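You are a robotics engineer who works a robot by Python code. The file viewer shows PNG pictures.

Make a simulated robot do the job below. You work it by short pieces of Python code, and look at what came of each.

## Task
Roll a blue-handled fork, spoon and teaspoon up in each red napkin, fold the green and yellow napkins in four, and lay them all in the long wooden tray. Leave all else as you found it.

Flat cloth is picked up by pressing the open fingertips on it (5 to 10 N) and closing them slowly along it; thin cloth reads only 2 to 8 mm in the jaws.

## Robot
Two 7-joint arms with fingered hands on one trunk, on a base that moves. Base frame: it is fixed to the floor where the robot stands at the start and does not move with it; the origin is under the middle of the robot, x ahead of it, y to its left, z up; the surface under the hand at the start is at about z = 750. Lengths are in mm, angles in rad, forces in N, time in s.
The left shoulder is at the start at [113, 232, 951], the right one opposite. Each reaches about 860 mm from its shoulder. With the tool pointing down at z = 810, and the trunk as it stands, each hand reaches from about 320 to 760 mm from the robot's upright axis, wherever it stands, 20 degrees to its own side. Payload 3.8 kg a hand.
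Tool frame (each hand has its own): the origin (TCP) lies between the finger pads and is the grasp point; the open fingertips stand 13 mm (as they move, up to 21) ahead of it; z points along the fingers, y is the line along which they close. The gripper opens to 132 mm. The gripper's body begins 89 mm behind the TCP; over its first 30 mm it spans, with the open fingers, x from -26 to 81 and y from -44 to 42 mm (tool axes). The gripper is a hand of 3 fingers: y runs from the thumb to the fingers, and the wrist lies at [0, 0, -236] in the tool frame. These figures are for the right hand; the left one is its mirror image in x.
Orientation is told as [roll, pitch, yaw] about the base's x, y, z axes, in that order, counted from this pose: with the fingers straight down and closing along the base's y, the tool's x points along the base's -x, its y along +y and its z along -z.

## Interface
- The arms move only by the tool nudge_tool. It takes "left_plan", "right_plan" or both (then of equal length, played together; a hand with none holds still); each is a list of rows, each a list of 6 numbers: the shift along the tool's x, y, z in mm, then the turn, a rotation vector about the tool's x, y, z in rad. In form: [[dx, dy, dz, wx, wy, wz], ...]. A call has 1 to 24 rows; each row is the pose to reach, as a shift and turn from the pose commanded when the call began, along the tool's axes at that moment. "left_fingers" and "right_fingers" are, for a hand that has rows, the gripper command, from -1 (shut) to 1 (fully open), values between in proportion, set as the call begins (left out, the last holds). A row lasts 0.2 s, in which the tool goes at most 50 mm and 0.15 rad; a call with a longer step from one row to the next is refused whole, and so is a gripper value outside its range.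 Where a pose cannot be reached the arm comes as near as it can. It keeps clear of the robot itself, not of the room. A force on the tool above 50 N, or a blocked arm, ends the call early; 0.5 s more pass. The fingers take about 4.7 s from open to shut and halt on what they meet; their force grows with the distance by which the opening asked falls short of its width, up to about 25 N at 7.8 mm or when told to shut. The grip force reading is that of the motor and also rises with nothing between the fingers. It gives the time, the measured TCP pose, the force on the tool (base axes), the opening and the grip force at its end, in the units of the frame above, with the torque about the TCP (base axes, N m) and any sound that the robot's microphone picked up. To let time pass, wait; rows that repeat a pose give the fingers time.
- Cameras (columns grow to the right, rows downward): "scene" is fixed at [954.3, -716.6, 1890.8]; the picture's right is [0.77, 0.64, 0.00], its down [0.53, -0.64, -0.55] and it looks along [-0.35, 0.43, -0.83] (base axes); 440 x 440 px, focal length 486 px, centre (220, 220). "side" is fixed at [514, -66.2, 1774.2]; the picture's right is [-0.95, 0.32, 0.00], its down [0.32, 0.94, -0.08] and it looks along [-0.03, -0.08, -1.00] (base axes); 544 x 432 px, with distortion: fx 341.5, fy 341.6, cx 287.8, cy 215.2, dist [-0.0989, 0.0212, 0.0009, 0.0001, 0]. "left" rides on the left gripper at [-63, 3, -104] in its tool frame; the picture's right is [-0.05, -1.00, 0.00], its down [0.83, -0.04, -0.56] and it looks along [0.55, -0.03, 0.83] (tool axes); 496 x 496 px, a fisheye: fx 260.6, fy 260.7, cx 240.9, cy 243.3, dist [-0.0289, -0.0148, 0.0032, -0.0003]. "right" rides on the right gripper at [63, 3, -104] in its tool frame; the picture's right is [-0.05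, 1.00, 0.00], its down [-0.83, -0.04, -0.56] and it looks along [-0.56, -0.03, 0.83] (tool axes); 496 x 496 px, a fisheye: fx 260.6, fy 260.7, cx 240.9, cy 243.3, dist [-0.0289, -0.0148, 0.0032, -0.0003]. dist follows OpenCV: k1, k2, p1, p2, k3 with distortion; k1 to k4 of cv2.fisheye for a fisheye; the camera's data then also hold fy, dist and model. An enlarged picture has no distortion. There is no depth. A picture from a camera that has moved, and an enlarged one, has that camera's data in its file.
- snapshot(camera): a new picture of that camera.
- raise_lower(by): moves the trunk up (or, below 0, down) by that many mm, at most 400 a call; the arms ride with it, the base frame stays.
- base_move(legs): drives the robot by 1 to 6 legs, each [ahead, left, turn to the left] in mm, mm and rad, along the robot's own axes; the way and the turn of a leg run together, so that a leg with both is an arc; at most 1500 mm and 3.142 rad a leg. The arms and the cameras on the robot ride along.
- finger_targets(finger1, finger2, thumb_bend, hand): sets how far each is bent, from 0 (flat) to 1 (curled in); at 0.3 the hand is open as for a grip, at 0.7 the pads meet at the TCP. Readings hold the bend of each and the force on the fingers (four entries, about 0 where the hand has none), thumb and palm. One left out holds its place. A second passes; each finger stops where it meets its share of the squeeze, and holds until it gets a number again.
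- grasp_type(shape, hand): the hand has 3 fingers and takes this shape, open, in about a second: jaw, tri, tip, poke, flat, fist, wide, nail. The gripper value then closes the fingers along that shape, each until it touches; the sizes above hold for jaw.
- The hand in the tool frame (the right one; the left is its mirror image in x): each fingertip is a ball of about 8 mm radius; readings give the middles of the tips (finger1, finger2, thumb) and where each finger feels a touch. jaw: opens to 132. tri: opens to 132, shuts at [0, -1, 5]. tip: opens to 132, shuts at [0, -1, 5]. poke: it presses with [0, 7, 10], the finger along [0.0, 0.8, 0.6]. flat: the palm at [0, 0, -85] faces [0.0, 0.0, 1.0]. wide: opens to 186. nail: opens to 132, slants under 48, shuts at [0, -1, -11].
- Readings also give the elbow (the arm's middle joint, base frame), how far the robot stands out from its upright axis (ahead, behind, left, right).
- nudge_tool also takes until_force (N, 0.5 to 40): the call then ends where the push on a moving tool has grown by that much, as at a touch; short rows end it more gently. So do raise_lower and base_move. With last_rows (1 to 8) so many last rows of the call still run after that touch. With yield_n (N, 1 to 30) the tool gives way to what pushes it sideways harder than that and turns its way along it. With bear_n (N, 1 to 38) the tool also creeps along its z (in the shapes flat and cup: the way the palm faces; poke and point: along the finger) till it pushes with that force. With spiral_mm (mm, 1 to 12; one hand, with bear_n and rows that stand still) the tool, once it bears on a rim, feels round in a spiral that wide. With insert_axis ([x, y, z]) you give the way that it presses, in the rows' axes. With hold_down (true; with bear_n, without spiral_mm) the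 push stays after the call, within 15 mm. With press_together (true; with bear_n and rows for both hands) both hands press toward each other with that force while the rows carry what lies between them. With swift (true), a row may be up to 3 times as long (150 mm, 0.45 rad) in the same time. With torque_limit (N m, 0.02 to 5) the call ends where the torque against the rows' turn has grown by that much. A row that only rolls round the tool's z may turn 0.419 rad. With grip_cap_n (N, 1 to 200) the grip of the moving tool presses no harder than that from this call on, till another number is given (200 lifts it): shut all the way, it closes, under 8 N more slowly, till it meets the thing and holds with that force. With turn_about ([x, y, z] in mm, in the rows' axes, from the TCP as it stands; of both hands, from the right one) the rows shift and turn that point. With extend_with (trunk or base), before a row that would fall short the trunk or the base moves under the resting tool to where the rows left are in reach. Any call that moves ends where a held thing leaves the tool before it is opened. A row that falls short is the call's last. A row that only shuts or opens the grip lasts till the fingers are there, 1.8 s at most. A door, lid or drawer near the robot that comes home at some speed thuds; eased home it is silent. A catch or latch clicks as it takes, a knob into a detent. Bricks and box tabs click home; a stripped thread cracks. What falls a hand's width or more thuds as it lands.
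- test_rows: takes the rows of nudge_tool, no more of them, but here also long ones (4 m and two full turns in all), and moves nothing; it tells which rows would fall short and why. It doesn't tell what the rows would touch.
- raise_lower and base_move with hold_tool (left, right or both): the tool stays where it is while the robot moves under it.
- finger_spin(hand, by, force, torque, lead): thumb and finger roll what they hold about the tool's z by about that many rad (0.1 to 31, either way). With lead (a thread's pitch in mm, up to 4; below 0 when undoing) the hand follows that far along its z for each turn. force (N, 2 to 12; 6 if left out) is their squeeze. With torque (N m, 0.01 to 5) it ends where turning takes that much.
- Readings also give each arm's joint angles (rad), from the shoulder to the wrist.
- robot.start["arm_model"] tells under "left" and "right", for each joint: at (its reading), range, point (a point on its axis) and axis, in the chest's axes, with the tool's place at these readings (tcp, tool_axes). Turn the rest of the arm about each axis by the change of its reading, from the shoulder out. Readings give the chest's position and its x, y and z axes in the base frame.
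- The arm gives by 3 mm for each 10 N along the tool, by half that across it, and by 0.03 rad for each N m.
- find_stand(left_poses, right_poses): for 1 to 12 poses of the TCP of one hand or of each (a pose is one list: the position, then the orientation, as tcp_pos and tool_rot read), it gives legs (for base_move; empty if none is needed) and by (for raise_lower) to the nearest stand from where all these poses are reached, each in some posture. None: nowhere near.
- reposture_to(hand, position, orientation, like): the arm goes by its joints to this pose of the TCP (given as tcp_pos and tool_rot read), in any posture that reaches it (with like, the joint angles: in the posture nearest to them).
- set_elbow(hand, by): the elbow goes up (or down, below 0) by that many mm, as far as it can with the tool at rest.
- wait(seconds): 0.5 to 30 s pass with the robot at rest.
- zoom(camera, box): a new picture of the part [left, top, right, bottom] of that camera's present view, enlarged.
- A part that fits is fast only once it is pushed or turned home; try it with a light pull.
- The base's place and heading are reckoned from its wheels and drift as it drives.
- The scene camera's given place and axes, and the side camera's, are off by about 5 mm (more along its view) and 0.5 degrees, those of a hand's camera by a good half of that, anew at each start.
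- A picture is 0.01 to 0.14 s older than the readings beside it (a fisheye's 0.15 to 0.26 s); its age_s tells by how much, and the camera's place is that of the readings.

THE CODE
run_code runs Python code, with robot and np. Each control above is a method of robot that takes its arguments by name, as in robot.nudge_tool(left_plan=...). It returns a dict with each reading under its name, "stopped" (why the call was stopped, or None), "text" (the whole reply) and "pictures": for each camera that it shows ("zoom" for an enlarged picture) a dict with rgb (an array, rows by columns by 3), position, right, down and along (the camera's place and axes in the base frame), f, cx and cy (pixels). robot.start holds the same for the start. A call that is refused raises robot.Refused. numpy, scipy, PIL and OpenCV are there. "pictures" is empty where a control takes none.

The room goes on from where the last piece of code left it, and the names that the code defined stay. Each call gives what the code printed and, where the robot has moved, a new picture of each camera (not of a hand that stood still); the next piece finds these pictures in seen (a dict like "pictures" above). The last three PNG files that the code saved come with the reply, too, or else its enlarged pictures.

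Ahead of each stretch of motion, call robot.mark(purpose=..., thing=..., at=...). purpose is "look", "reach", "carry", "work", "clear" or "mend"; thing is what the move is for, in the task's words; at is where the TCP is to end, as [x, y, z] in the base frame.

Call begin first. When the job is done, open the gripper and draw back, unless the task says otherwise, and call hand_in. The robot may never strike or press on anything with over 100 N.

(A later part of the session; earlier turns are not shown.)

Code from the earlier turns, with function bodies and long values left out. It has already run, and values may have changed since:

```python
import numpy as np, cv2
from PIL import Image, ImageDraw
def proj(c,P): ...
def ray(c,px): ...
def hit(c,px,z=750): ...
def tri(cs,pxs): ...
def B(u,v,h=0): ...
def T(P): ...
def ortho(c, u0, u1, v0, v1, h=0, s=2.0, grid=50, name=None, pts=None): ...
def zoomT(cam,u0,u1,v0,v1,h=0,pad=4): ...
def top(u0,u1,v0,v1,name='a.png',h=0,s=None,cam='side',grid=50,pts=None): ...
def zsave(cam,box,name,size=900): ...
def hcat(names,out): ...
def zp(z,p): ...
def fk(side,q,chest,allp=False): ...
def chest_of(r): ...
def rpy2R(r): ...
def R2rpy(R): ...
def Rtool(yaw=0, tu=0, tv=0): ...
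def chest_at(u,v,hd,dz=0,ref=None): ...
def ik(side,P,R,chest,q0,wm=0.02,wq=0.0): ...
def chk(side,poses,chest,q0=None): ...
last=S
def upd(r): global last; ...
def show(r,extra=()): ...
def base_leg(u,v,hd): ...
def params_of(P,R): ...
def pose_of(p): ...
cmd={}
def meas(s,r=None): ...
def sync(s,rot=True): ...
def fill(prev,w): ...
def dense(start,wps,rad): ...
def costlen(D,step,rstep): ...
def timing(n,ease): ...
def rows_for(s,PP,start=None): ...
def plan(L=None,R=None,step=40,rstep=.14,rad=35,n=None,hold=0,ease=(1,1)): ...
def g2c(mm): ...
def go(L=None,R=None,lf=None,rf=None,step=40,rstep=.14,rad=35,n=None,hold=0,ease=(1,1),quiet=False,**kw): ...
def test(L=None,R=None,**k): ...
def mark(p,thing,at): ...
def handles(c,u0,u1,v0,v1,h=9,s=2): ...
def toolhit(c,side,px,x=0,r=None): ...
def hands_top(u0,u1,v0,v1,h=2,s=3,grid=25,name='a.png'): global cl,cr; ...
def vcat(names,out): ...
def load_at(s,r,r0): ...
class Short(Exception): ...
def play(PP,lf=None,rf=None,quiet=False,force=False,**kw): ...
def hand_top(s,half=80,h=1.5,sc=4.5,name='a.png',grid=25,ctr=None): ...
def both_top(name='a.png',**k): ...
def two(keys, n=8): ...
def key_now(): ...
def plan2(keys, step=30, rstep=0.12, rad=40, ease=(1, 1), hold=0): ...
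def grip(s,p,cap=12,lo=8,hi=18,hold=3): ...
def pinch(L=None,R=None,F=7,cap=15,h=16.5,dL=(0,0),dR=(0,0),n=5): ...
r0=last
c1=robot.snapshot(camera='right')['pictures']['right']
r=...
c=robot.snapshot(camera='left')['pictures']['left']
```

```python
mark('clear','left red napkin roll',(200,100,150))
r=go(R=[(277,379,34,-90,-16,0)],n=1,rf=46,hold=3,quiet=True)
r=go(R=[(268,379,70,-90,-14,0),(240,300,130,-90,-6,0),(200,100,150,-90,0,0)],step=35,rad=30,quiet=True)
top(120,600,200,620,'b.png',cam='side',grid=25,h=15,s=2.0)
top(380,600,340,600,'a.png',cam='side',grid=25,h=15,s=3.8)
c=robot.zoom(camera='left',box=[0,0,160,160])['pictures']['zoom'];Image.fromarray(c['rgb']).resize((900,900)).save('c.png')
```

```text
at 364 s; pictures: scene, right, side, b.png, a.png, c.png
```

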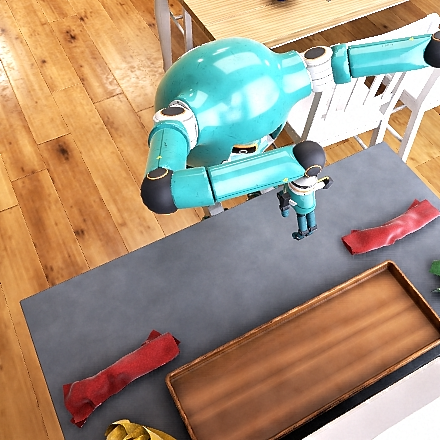

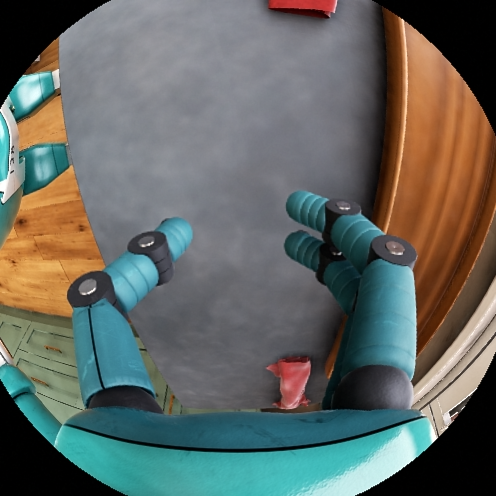

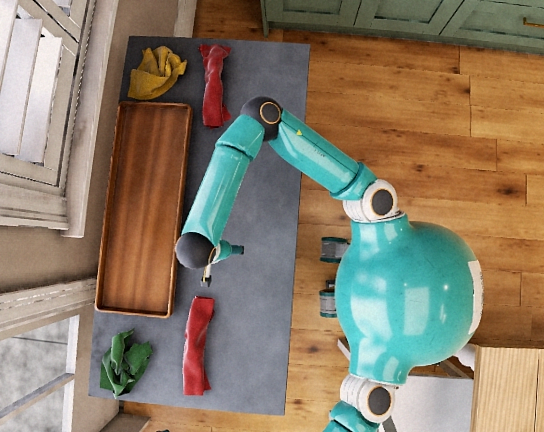

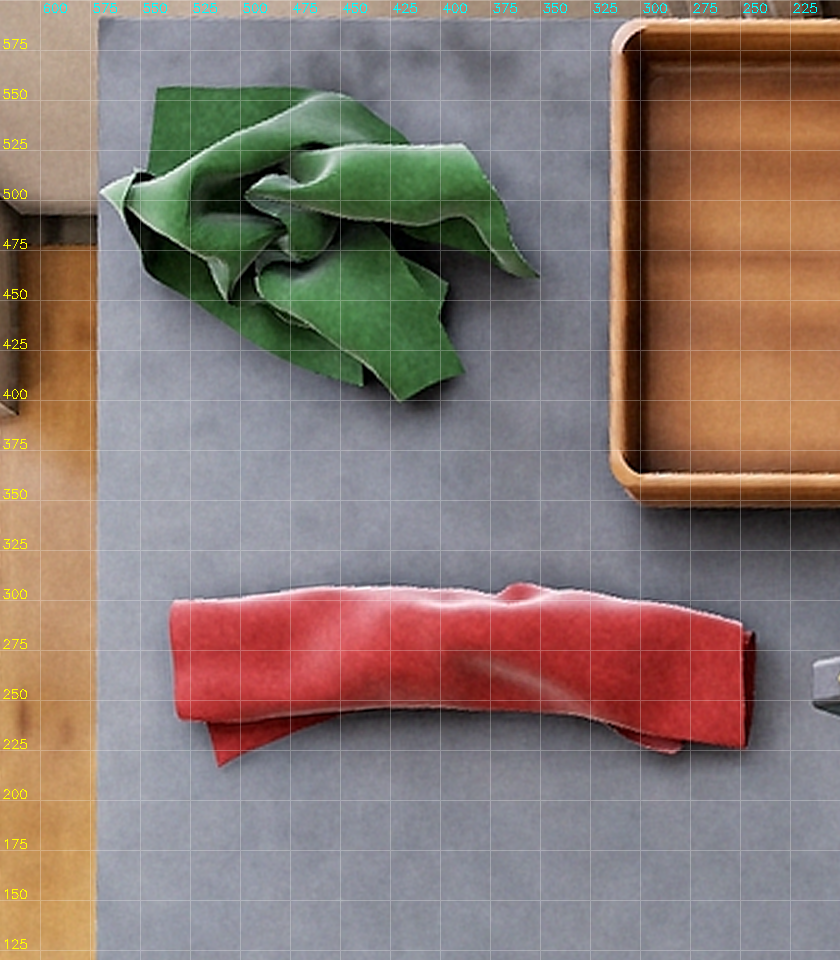

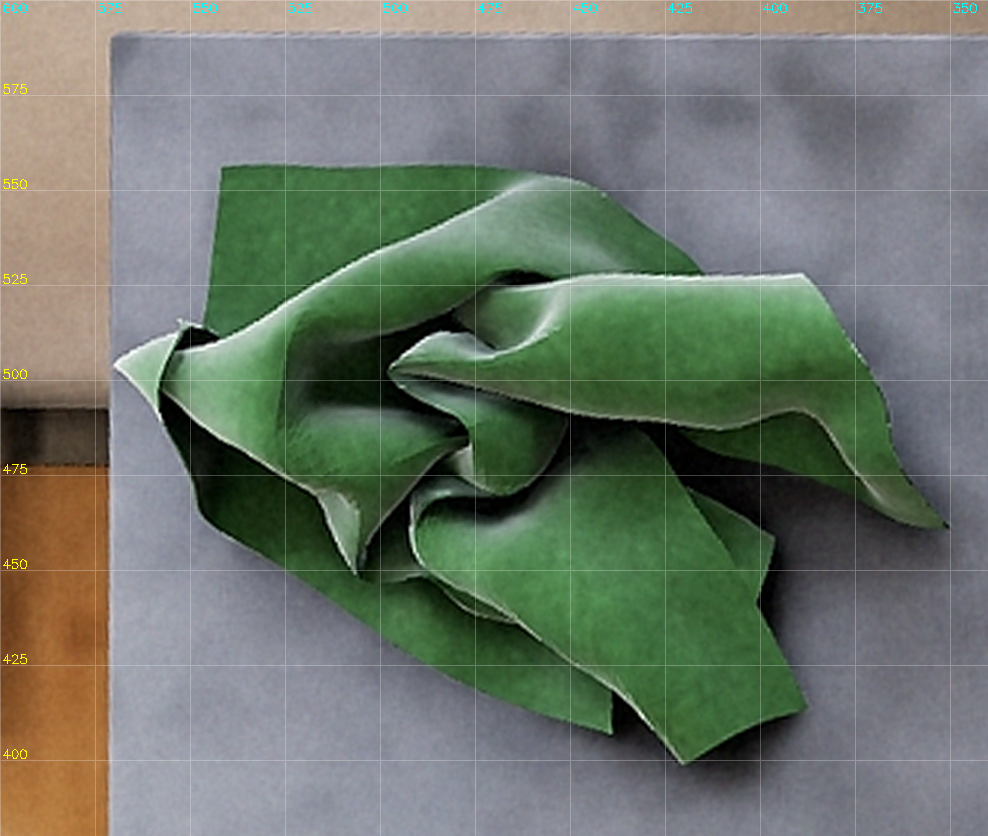

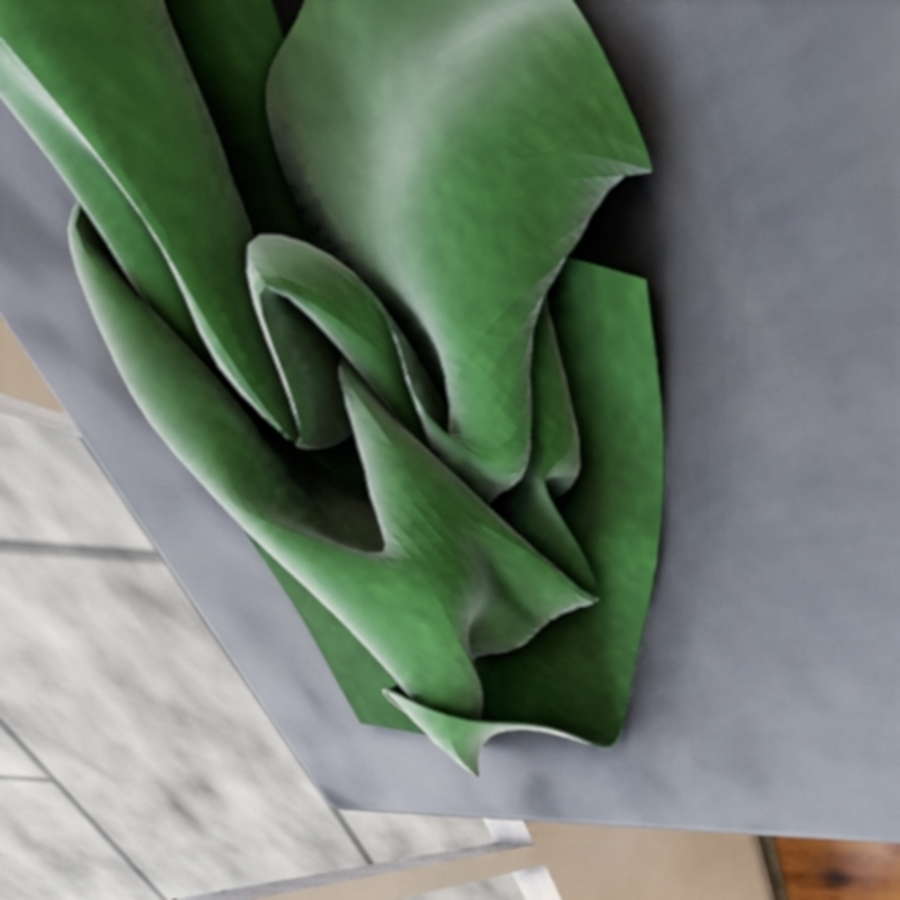

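```python
mark('reach','green napkin',(410,420,40))
r=go(L=[(405,450,125,-90,-20,0)],lf=30,step=35,quiet=True)
print(meas('left'),T(r['left_elbow']))
cl=robot.snapshot(camera='left')['pictures']['left'];Image.fromarray(cl['rgb']).resize((992,992),Image.BICUBIC).save('a.png')
z1=zsave('left',[60,20,300,260],'b.png',1000)
```

```text
[404.5 451.  125.3 -90.  -19.9  -0. ] [ 64.1 594.1 311.9]
at 366 s; pictures: scene, left, side, a.png, b.png
```

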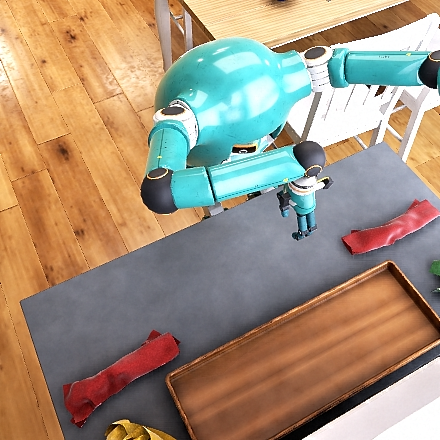

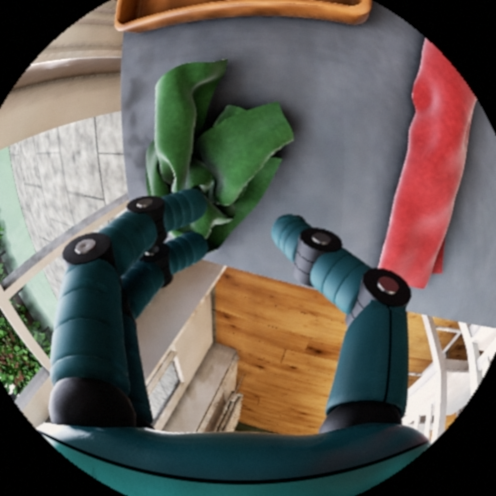

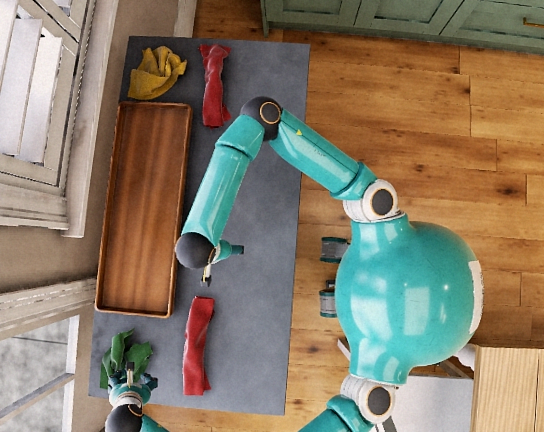

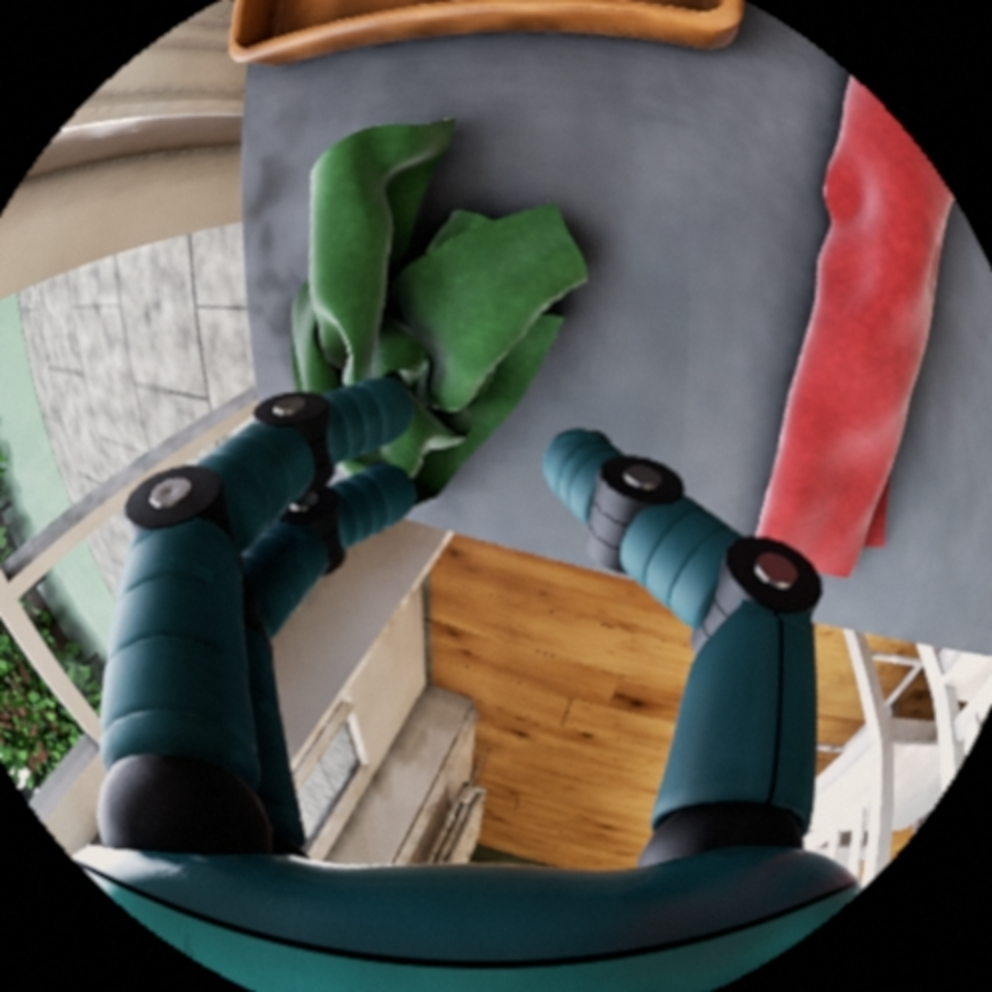

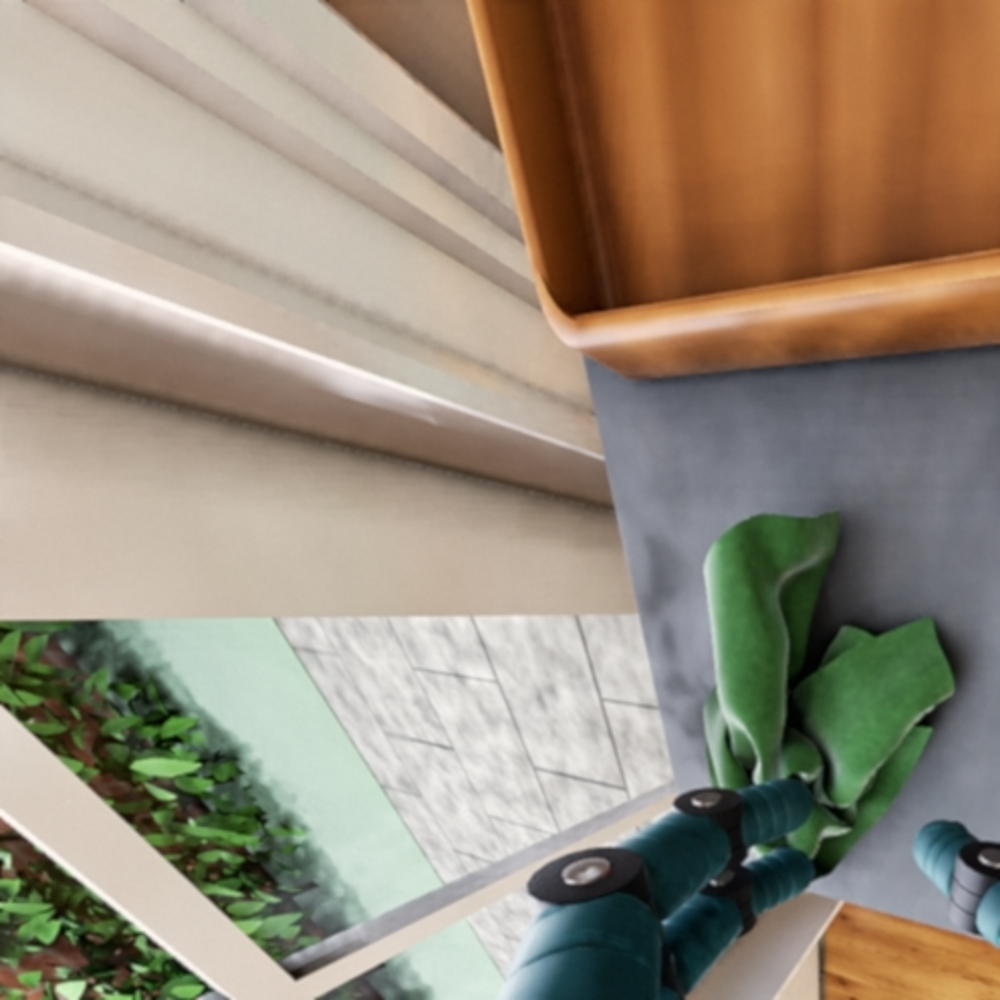

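```python
z1=zsave('left',[190,85,310,205],'a.png',1000)
z2=zsave('left',[145,45,245,145],'b.png',800)
z3=zsave('side',[105,322,165,382],'c.png',900)
```

```text
at 366 s; pictures: a.png, b.png, c.png
```

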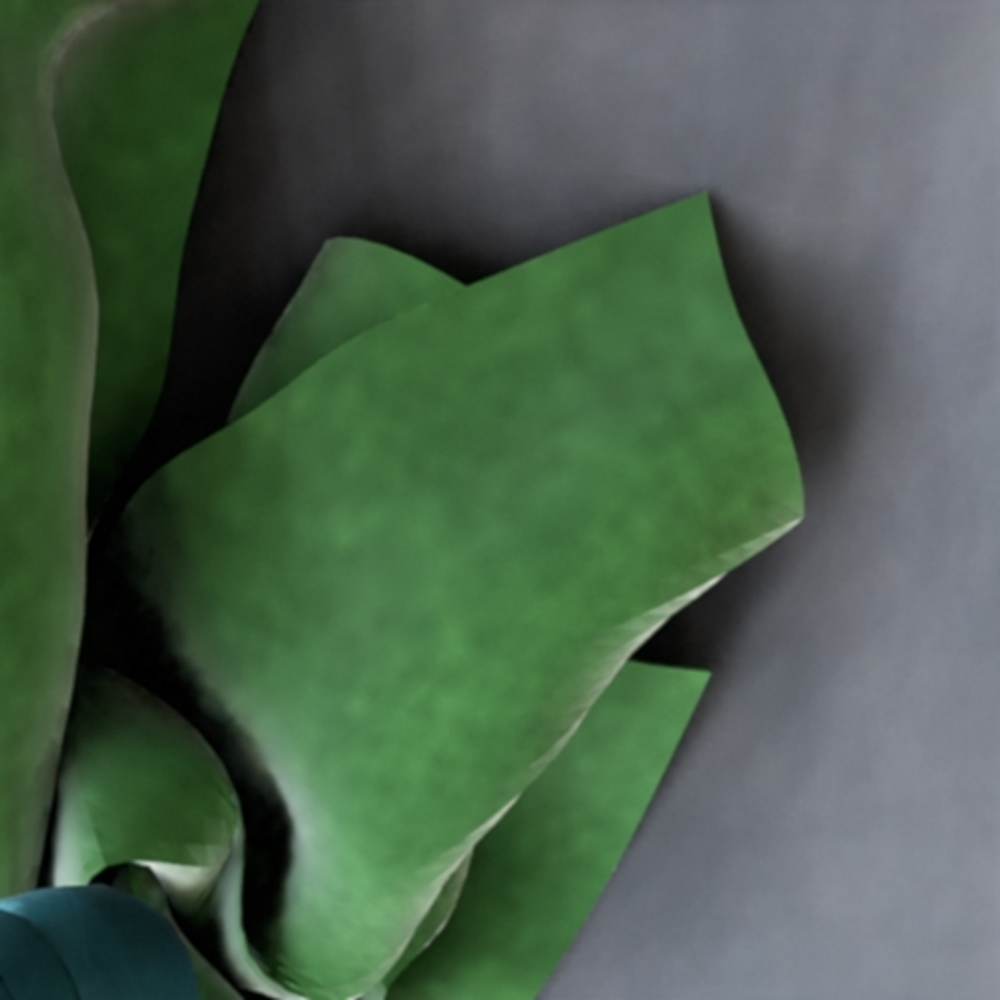

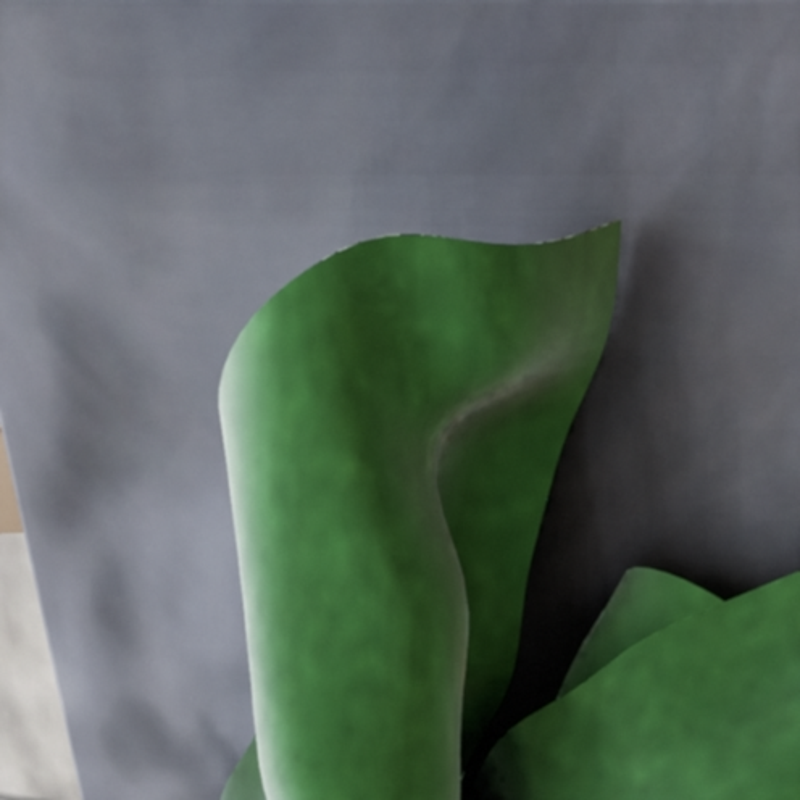

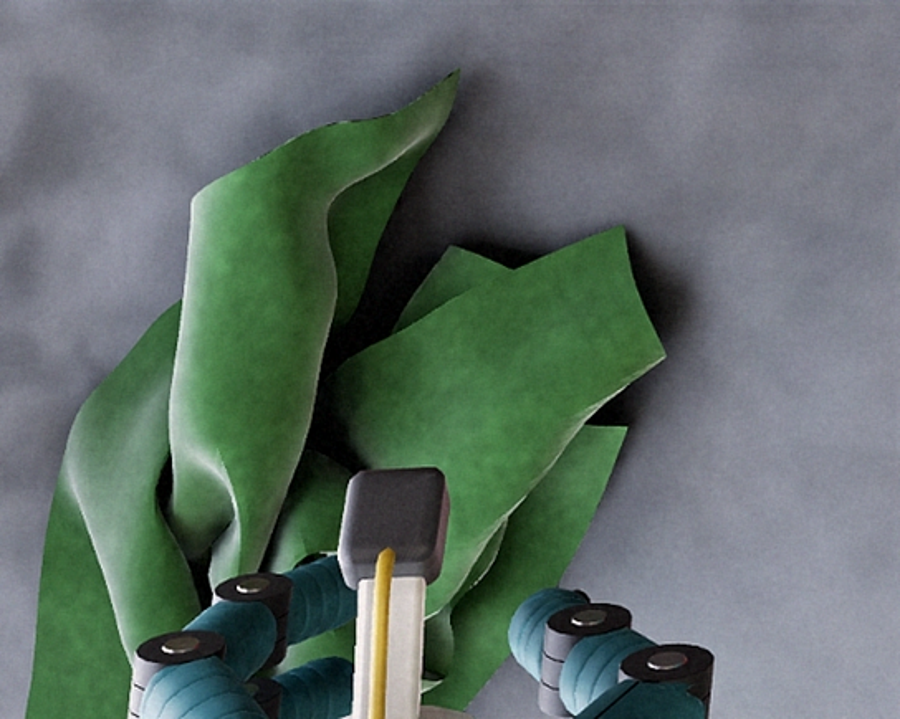

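```python
def t3(cs_,pxs):
    P,e=tri(cs_,[np.array(p,float)/c.get('k',1) for c,p in zip(cs_,pxs)]);return np.round(T(P),1),np.round(e,1)
def h2(c,px,h): return np.round(T(hit(c,np.array(px,float)/c.get('k',1),750+h)),1)
for n,a,b,z in [('D',(708,192),(623,227),z1),('fold',(802,519),(665,356),z1),('B',(711,671),(627,427),z1),('under',(330,238),(451,245),z1),('C',(621,221),(459,69),z2),('Ctop',(440,440),(332,205),z2)]:
    print(n,t3([z,z3],[a,b]),h2(z,a,2),h2(z3,b,2))
```

```text
D (array([420.2, 393.6,  -2.9]), array([0.3, 0.3])) [418.9 393.5   2. ] [418.6 392.1   2. ]
fold (array([403.4, 425.2,   2. ]), array([0.8, 0.8])) [402.8 425.8   2. ] [404.  424.6   2. ]
B (array([411.4, 443.9,   2.8]), array([0.8, 0.8])) [411.  444.7   2. ] [412.2 443.6   2. ]
under (array([466.2, 401.4,  -3. ]), array([0.1, 0.1])) [464.2 401.    2. ] [464.  399.9   2. ]
C (array([468.4, 355. ,  -1.7]), array([0.1, 0.1])) [466.8 355.5   2. ] [466.8 354.1   2. ]
Ctop (array([486.6, 384.6,  25. ]), array([0.3, 0.3])) [500.2 384.3   2. ] [496.9 391.8   2. ]
at 366 s; pictures: none, as the robot has not moved
```

```python
mark('reach','corner of the green napkin',(484,375,15))
r=upd(robot.base_move(legs=[base_leg(-252,182,-8)]));print(r['stopped'])
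sync('left');sync('right');print(cmd)
ch=chest_of(last)
test(L=[(484,372,110,-20,-10,-3),(484,375,85,50,-6,-6),(484,375,55,50,-6,-6),(484,375,15,50,-6,-6)],step=30,rad=20)
```

```text
None
{'left': array([477.9, 320.5, 125.1, -99.9, -19.6,   3.6]), 'right': array([ 214. ,   11.1,  148.1, -100.4,   -0. ,   -0. ])}
N 22 every row is in reach
left fingertips at the last pose, as now bent (base frame): [[1057.0, 66.0, 762.0], [1036.0, 55.0, 758.0], [1068.0, 19.0, 762.0]]
at 367 s; pictures: scene, right, left, side
```

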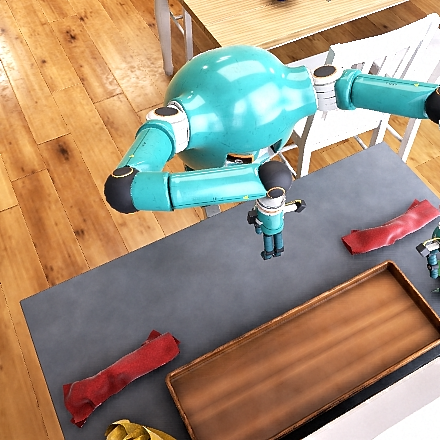

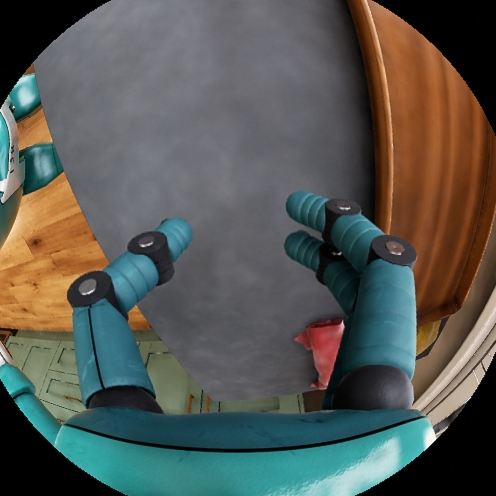

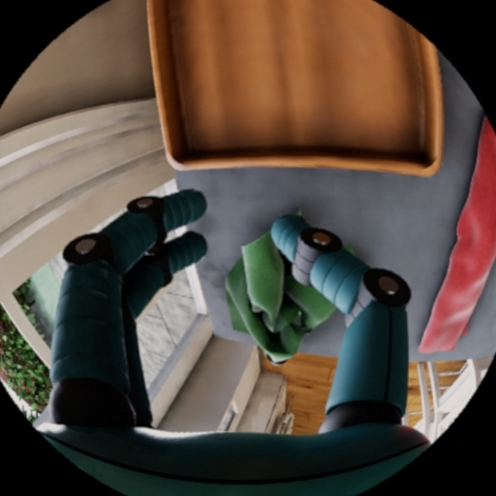

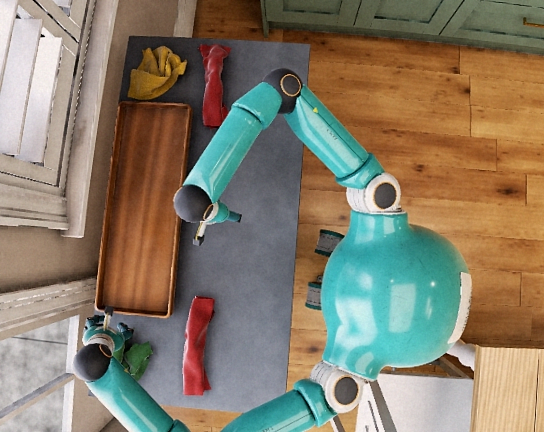

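```python
r=go(L=[(484,372,110,-20,-8,-2),(484,375,85,50,-3,-3),(484,375,58,50,-3,-3)],lf=30,step=30,rad=20,rstep=.145,quiet=True)
print(meas('left'),r['left_joint angles'])
c=hand_top('left',half=70,h=3,sc=6,name='a.png')
z4=zsave('left',[160,100,330,270],'b.png',900)
```

```text
[483.8 374.6  57.5  50.1  -2.9  -3. ] [2.431, 0.993, -1.82, 0.874, -1.208, 1.525, -0.218]
at 371 s; pictures: scene, left, side, a.png, b.png
```

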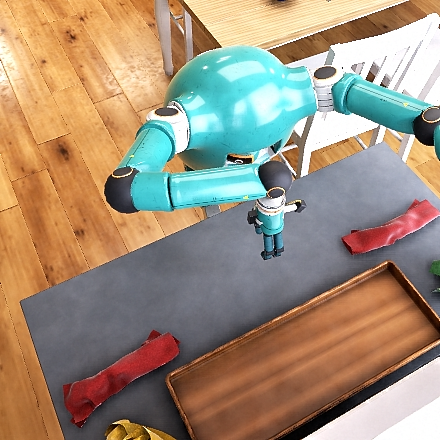

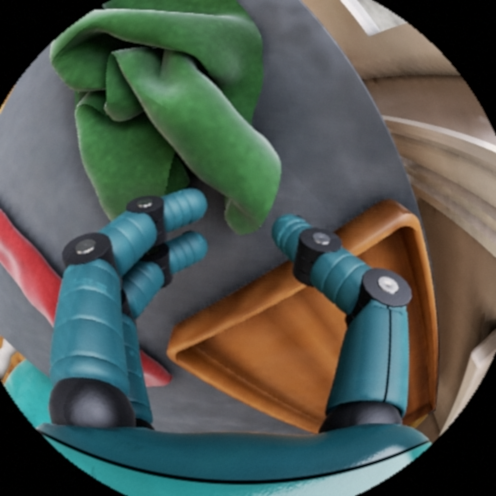

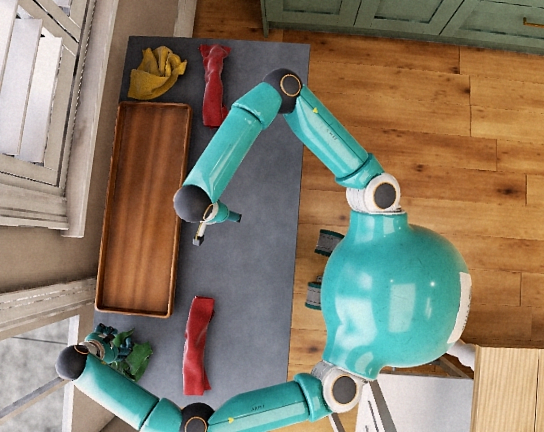

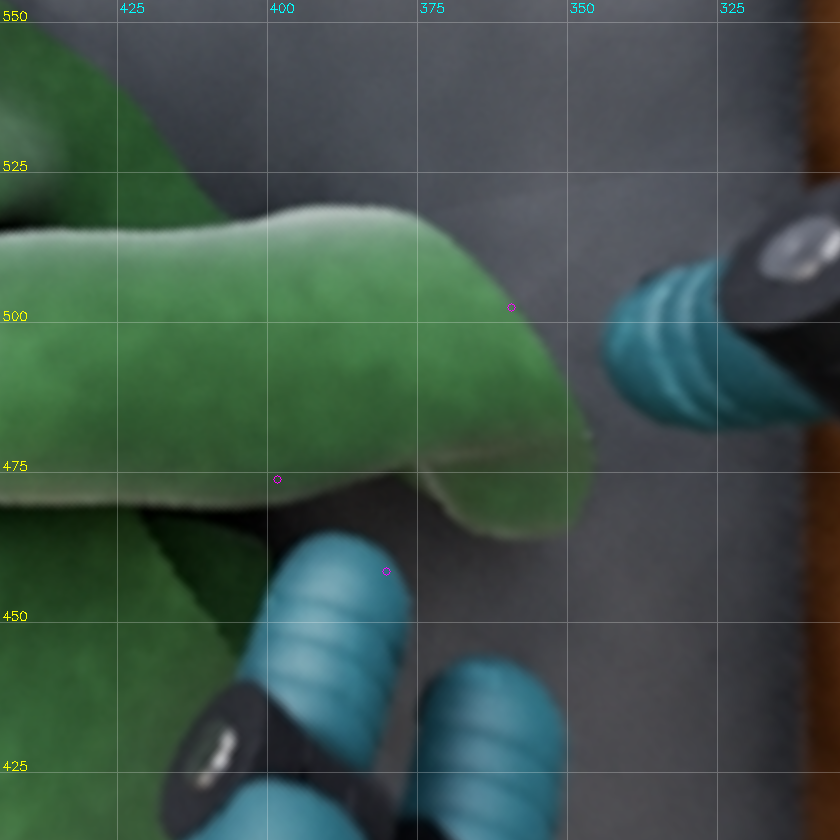

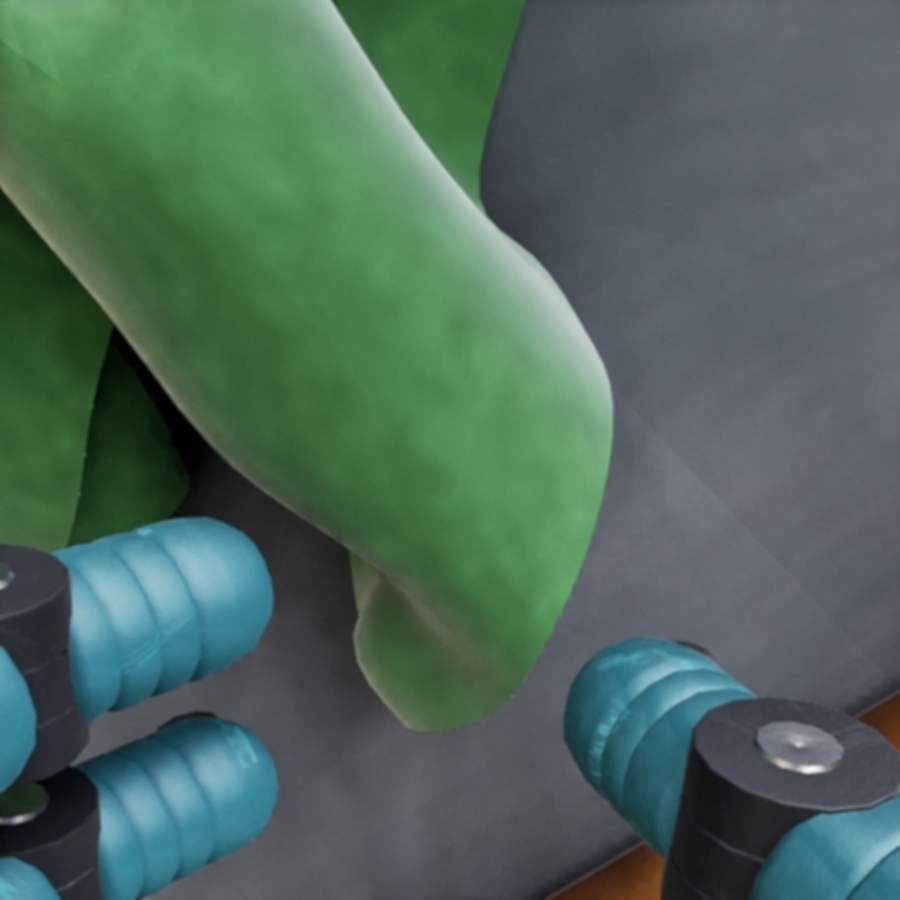

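```python
r=go(L=[(477,366,40,52,-2,-2),(477,366,15,52,-2,-2)],step=14,rad=10,quiet=True)
print(meas('left'),r['left_wrist_force'])
z4=zsave('left',[160,120,330,290],'a.png',800)
r=go(L=[cmd['left']],lf=0,hold=4,grip_cap_n=18,quiet=True)
print(meas('left'),r['left_opening'],r['left_grasp_force'],r['left_fingertips'],r['left_wrist_force'])
z4=zsave('left',[160,120,330,290],'b.png',800)
```

```text
[477.  366.2  15.   51.9  -2.2  -2. ] [-0.3, 0.6, 0.9]
[476.9 366.   15.5  51.9  -2.2  -2. ] 0.0 17.4 [[-12.8, 4.2, 5.7], [13.0, 2.3, 5.7], [0.1, -4.5, 4.3]] [-0.3, 0.5, 1.5]
at 375 s; pictures: scene, left, side, a.png, b.png
```

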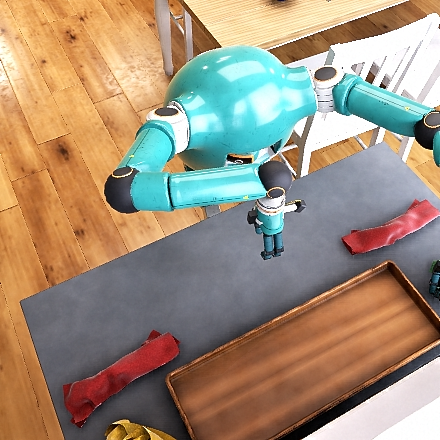

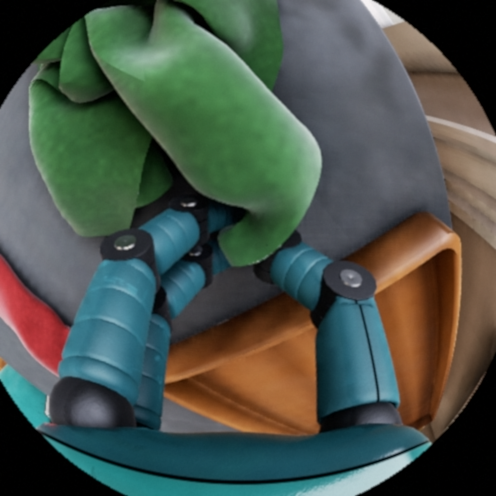

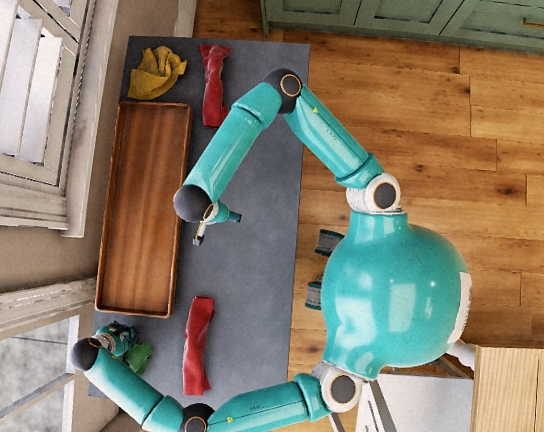

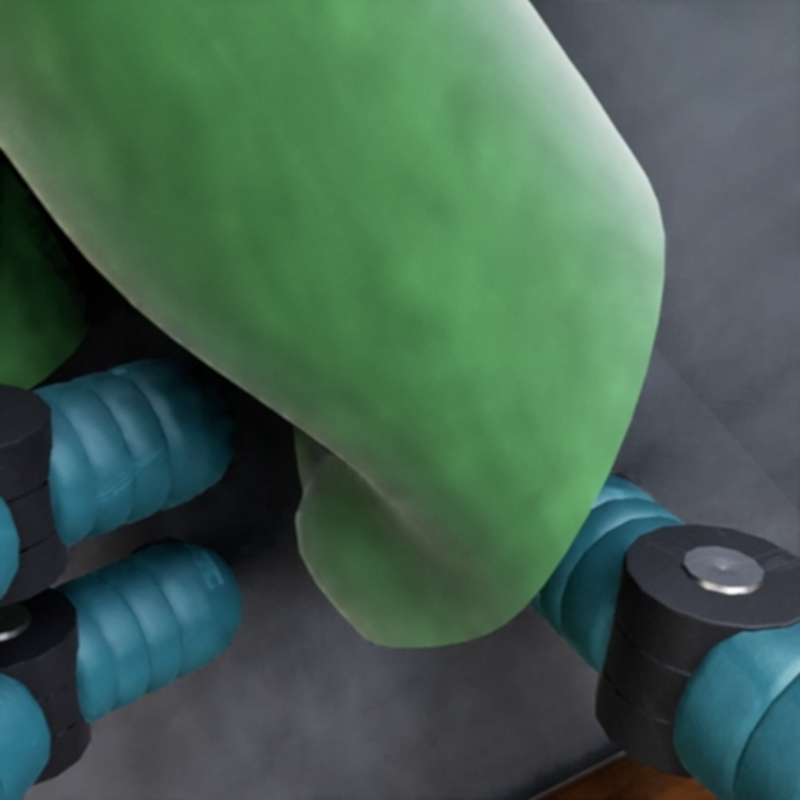

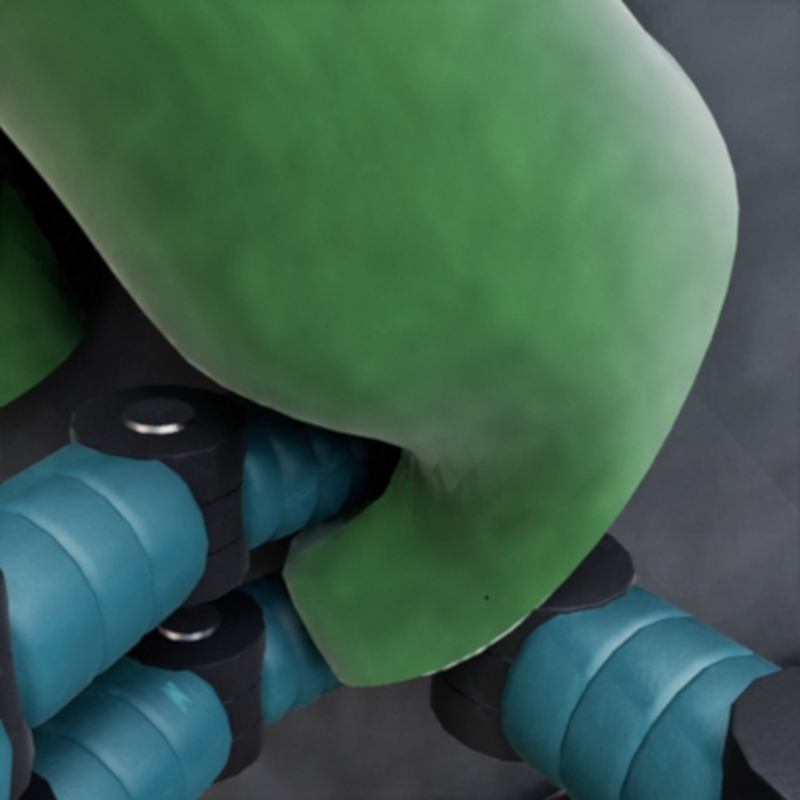

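```python
mark('carry','green napkin',(400,330,400))
r=go(L=[(474,366,110,45,-8,-2)],step=20,quiet=True)
print(meas('left'),r['left_opening'],r['left_grasp_force'],r['left_fingertips'],r['left_wrist_force'])
z4=zsave('left',[130,90,360,320],'b.png',800)
```

```text
[474.2 366.2 110.4  44.8  -8.1  -1.8] 0.0 17.6 [[-12.8, 4.2, 5.7], [11.7, 1.9, 6.1], [0.0, -3.1, 3.5]] [-0.2, 0.7, 0.7]
at 377 s; pictures: scene, left, side, b.png
```

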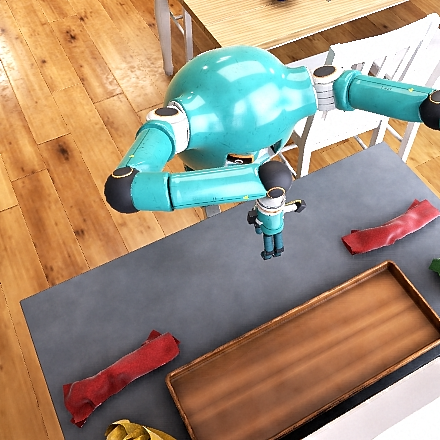

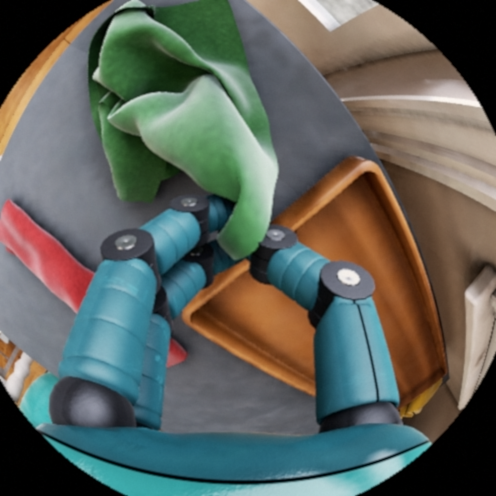

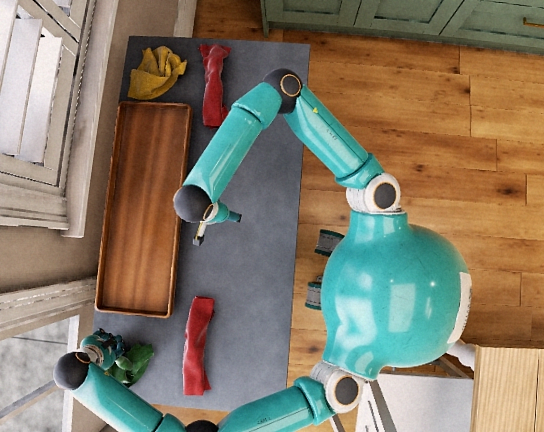

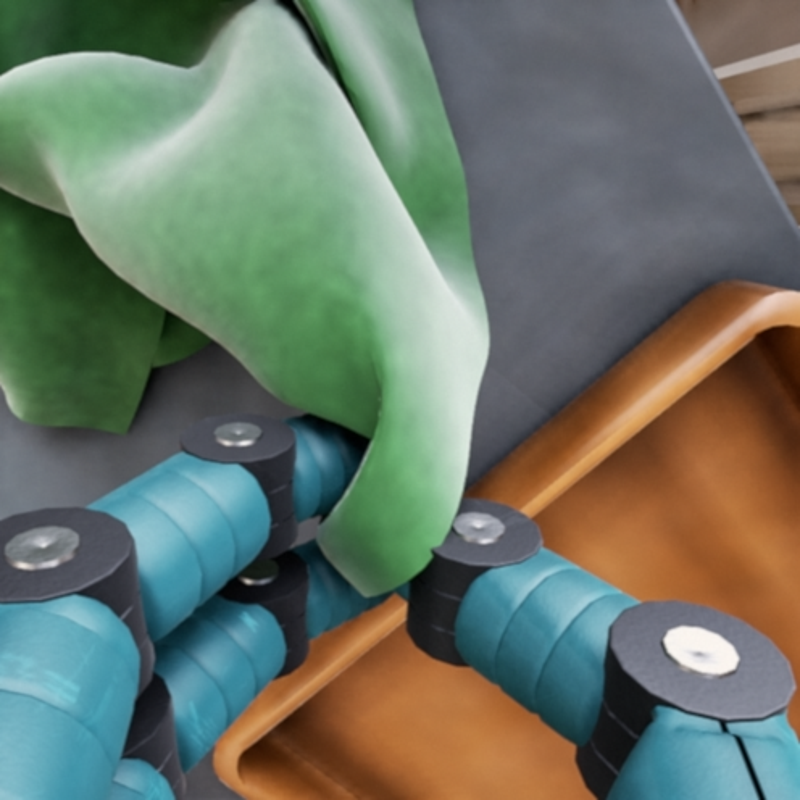

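```python
P=[(470,385,240,0,-25,0),(440,380,390,-50,-42,0),(370,320,450,-90,-50,0)]
test(L=P,step=35,rad=50)
r=go(L=P,step=35,rad=50,quiet=True)
print(meas('left'),r['left_opening'],r['left_grasp_force'],r['left_joint angles'])
```

```text
N 19 every row is in reach
left fingertips at the last pose, as now bent (base frame): [[932.0, 19.0, 1200.0], [940.0, 42.0, 1198.0], [931.0, 33.0, 1195.0]]
[370.3 319.8 450.4 -89.9 -49.9  -0.1] 0.0 17.7 [2.878, 1.197, -1.21, 1.456, -1.772, 1.827, -2.244]
at 381 s; pictures: scene, left, side
```

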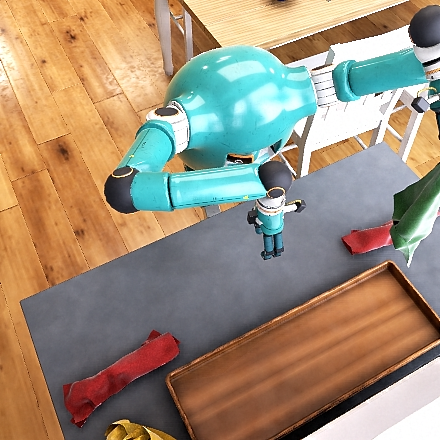

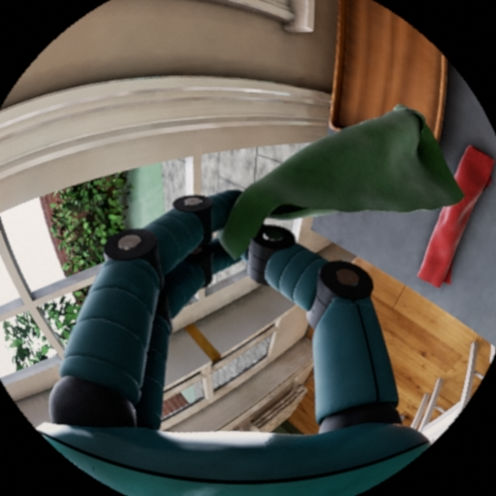

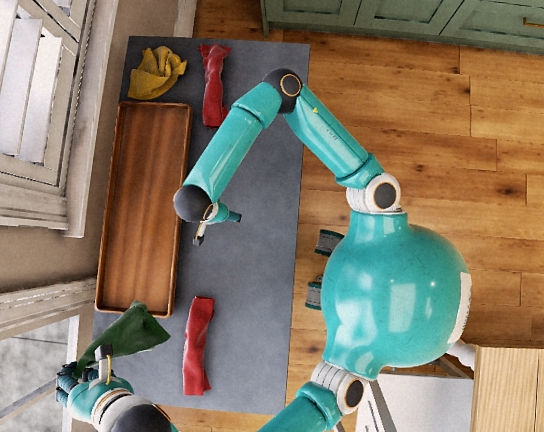

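```python
mark('carry','green napkin',(252,205,450))
r=upd(robot.base_move(legs=[base_leg(-345,-20,0)]));print(r['stopped'],r['left_grasp_force'])
sync('left');sync('right');print(cmd)
s1=zsave('scene',[270,100,440,300],'a.png',1000)
s2=zsave('side',[130,230,270,370],'b.png',900)
cr=robot.snapshot(camera='right')['pictures']['right'];Image.fromarray(cr['rgb']).resize((992,992),Image.BICUBIC).save('c.png');cr['k']=2
```

```text
None 18.4
{'left': array([252.1, 206.2, 449.9, -85. , -49.5,  -5.7]), 'right': array([ 139.3, -121.4,  148.1,  -92.6,   -0. ,   -0. ])}
at 385 s; pictures: scene, right, left, side, a.png, b.png, c.png
```

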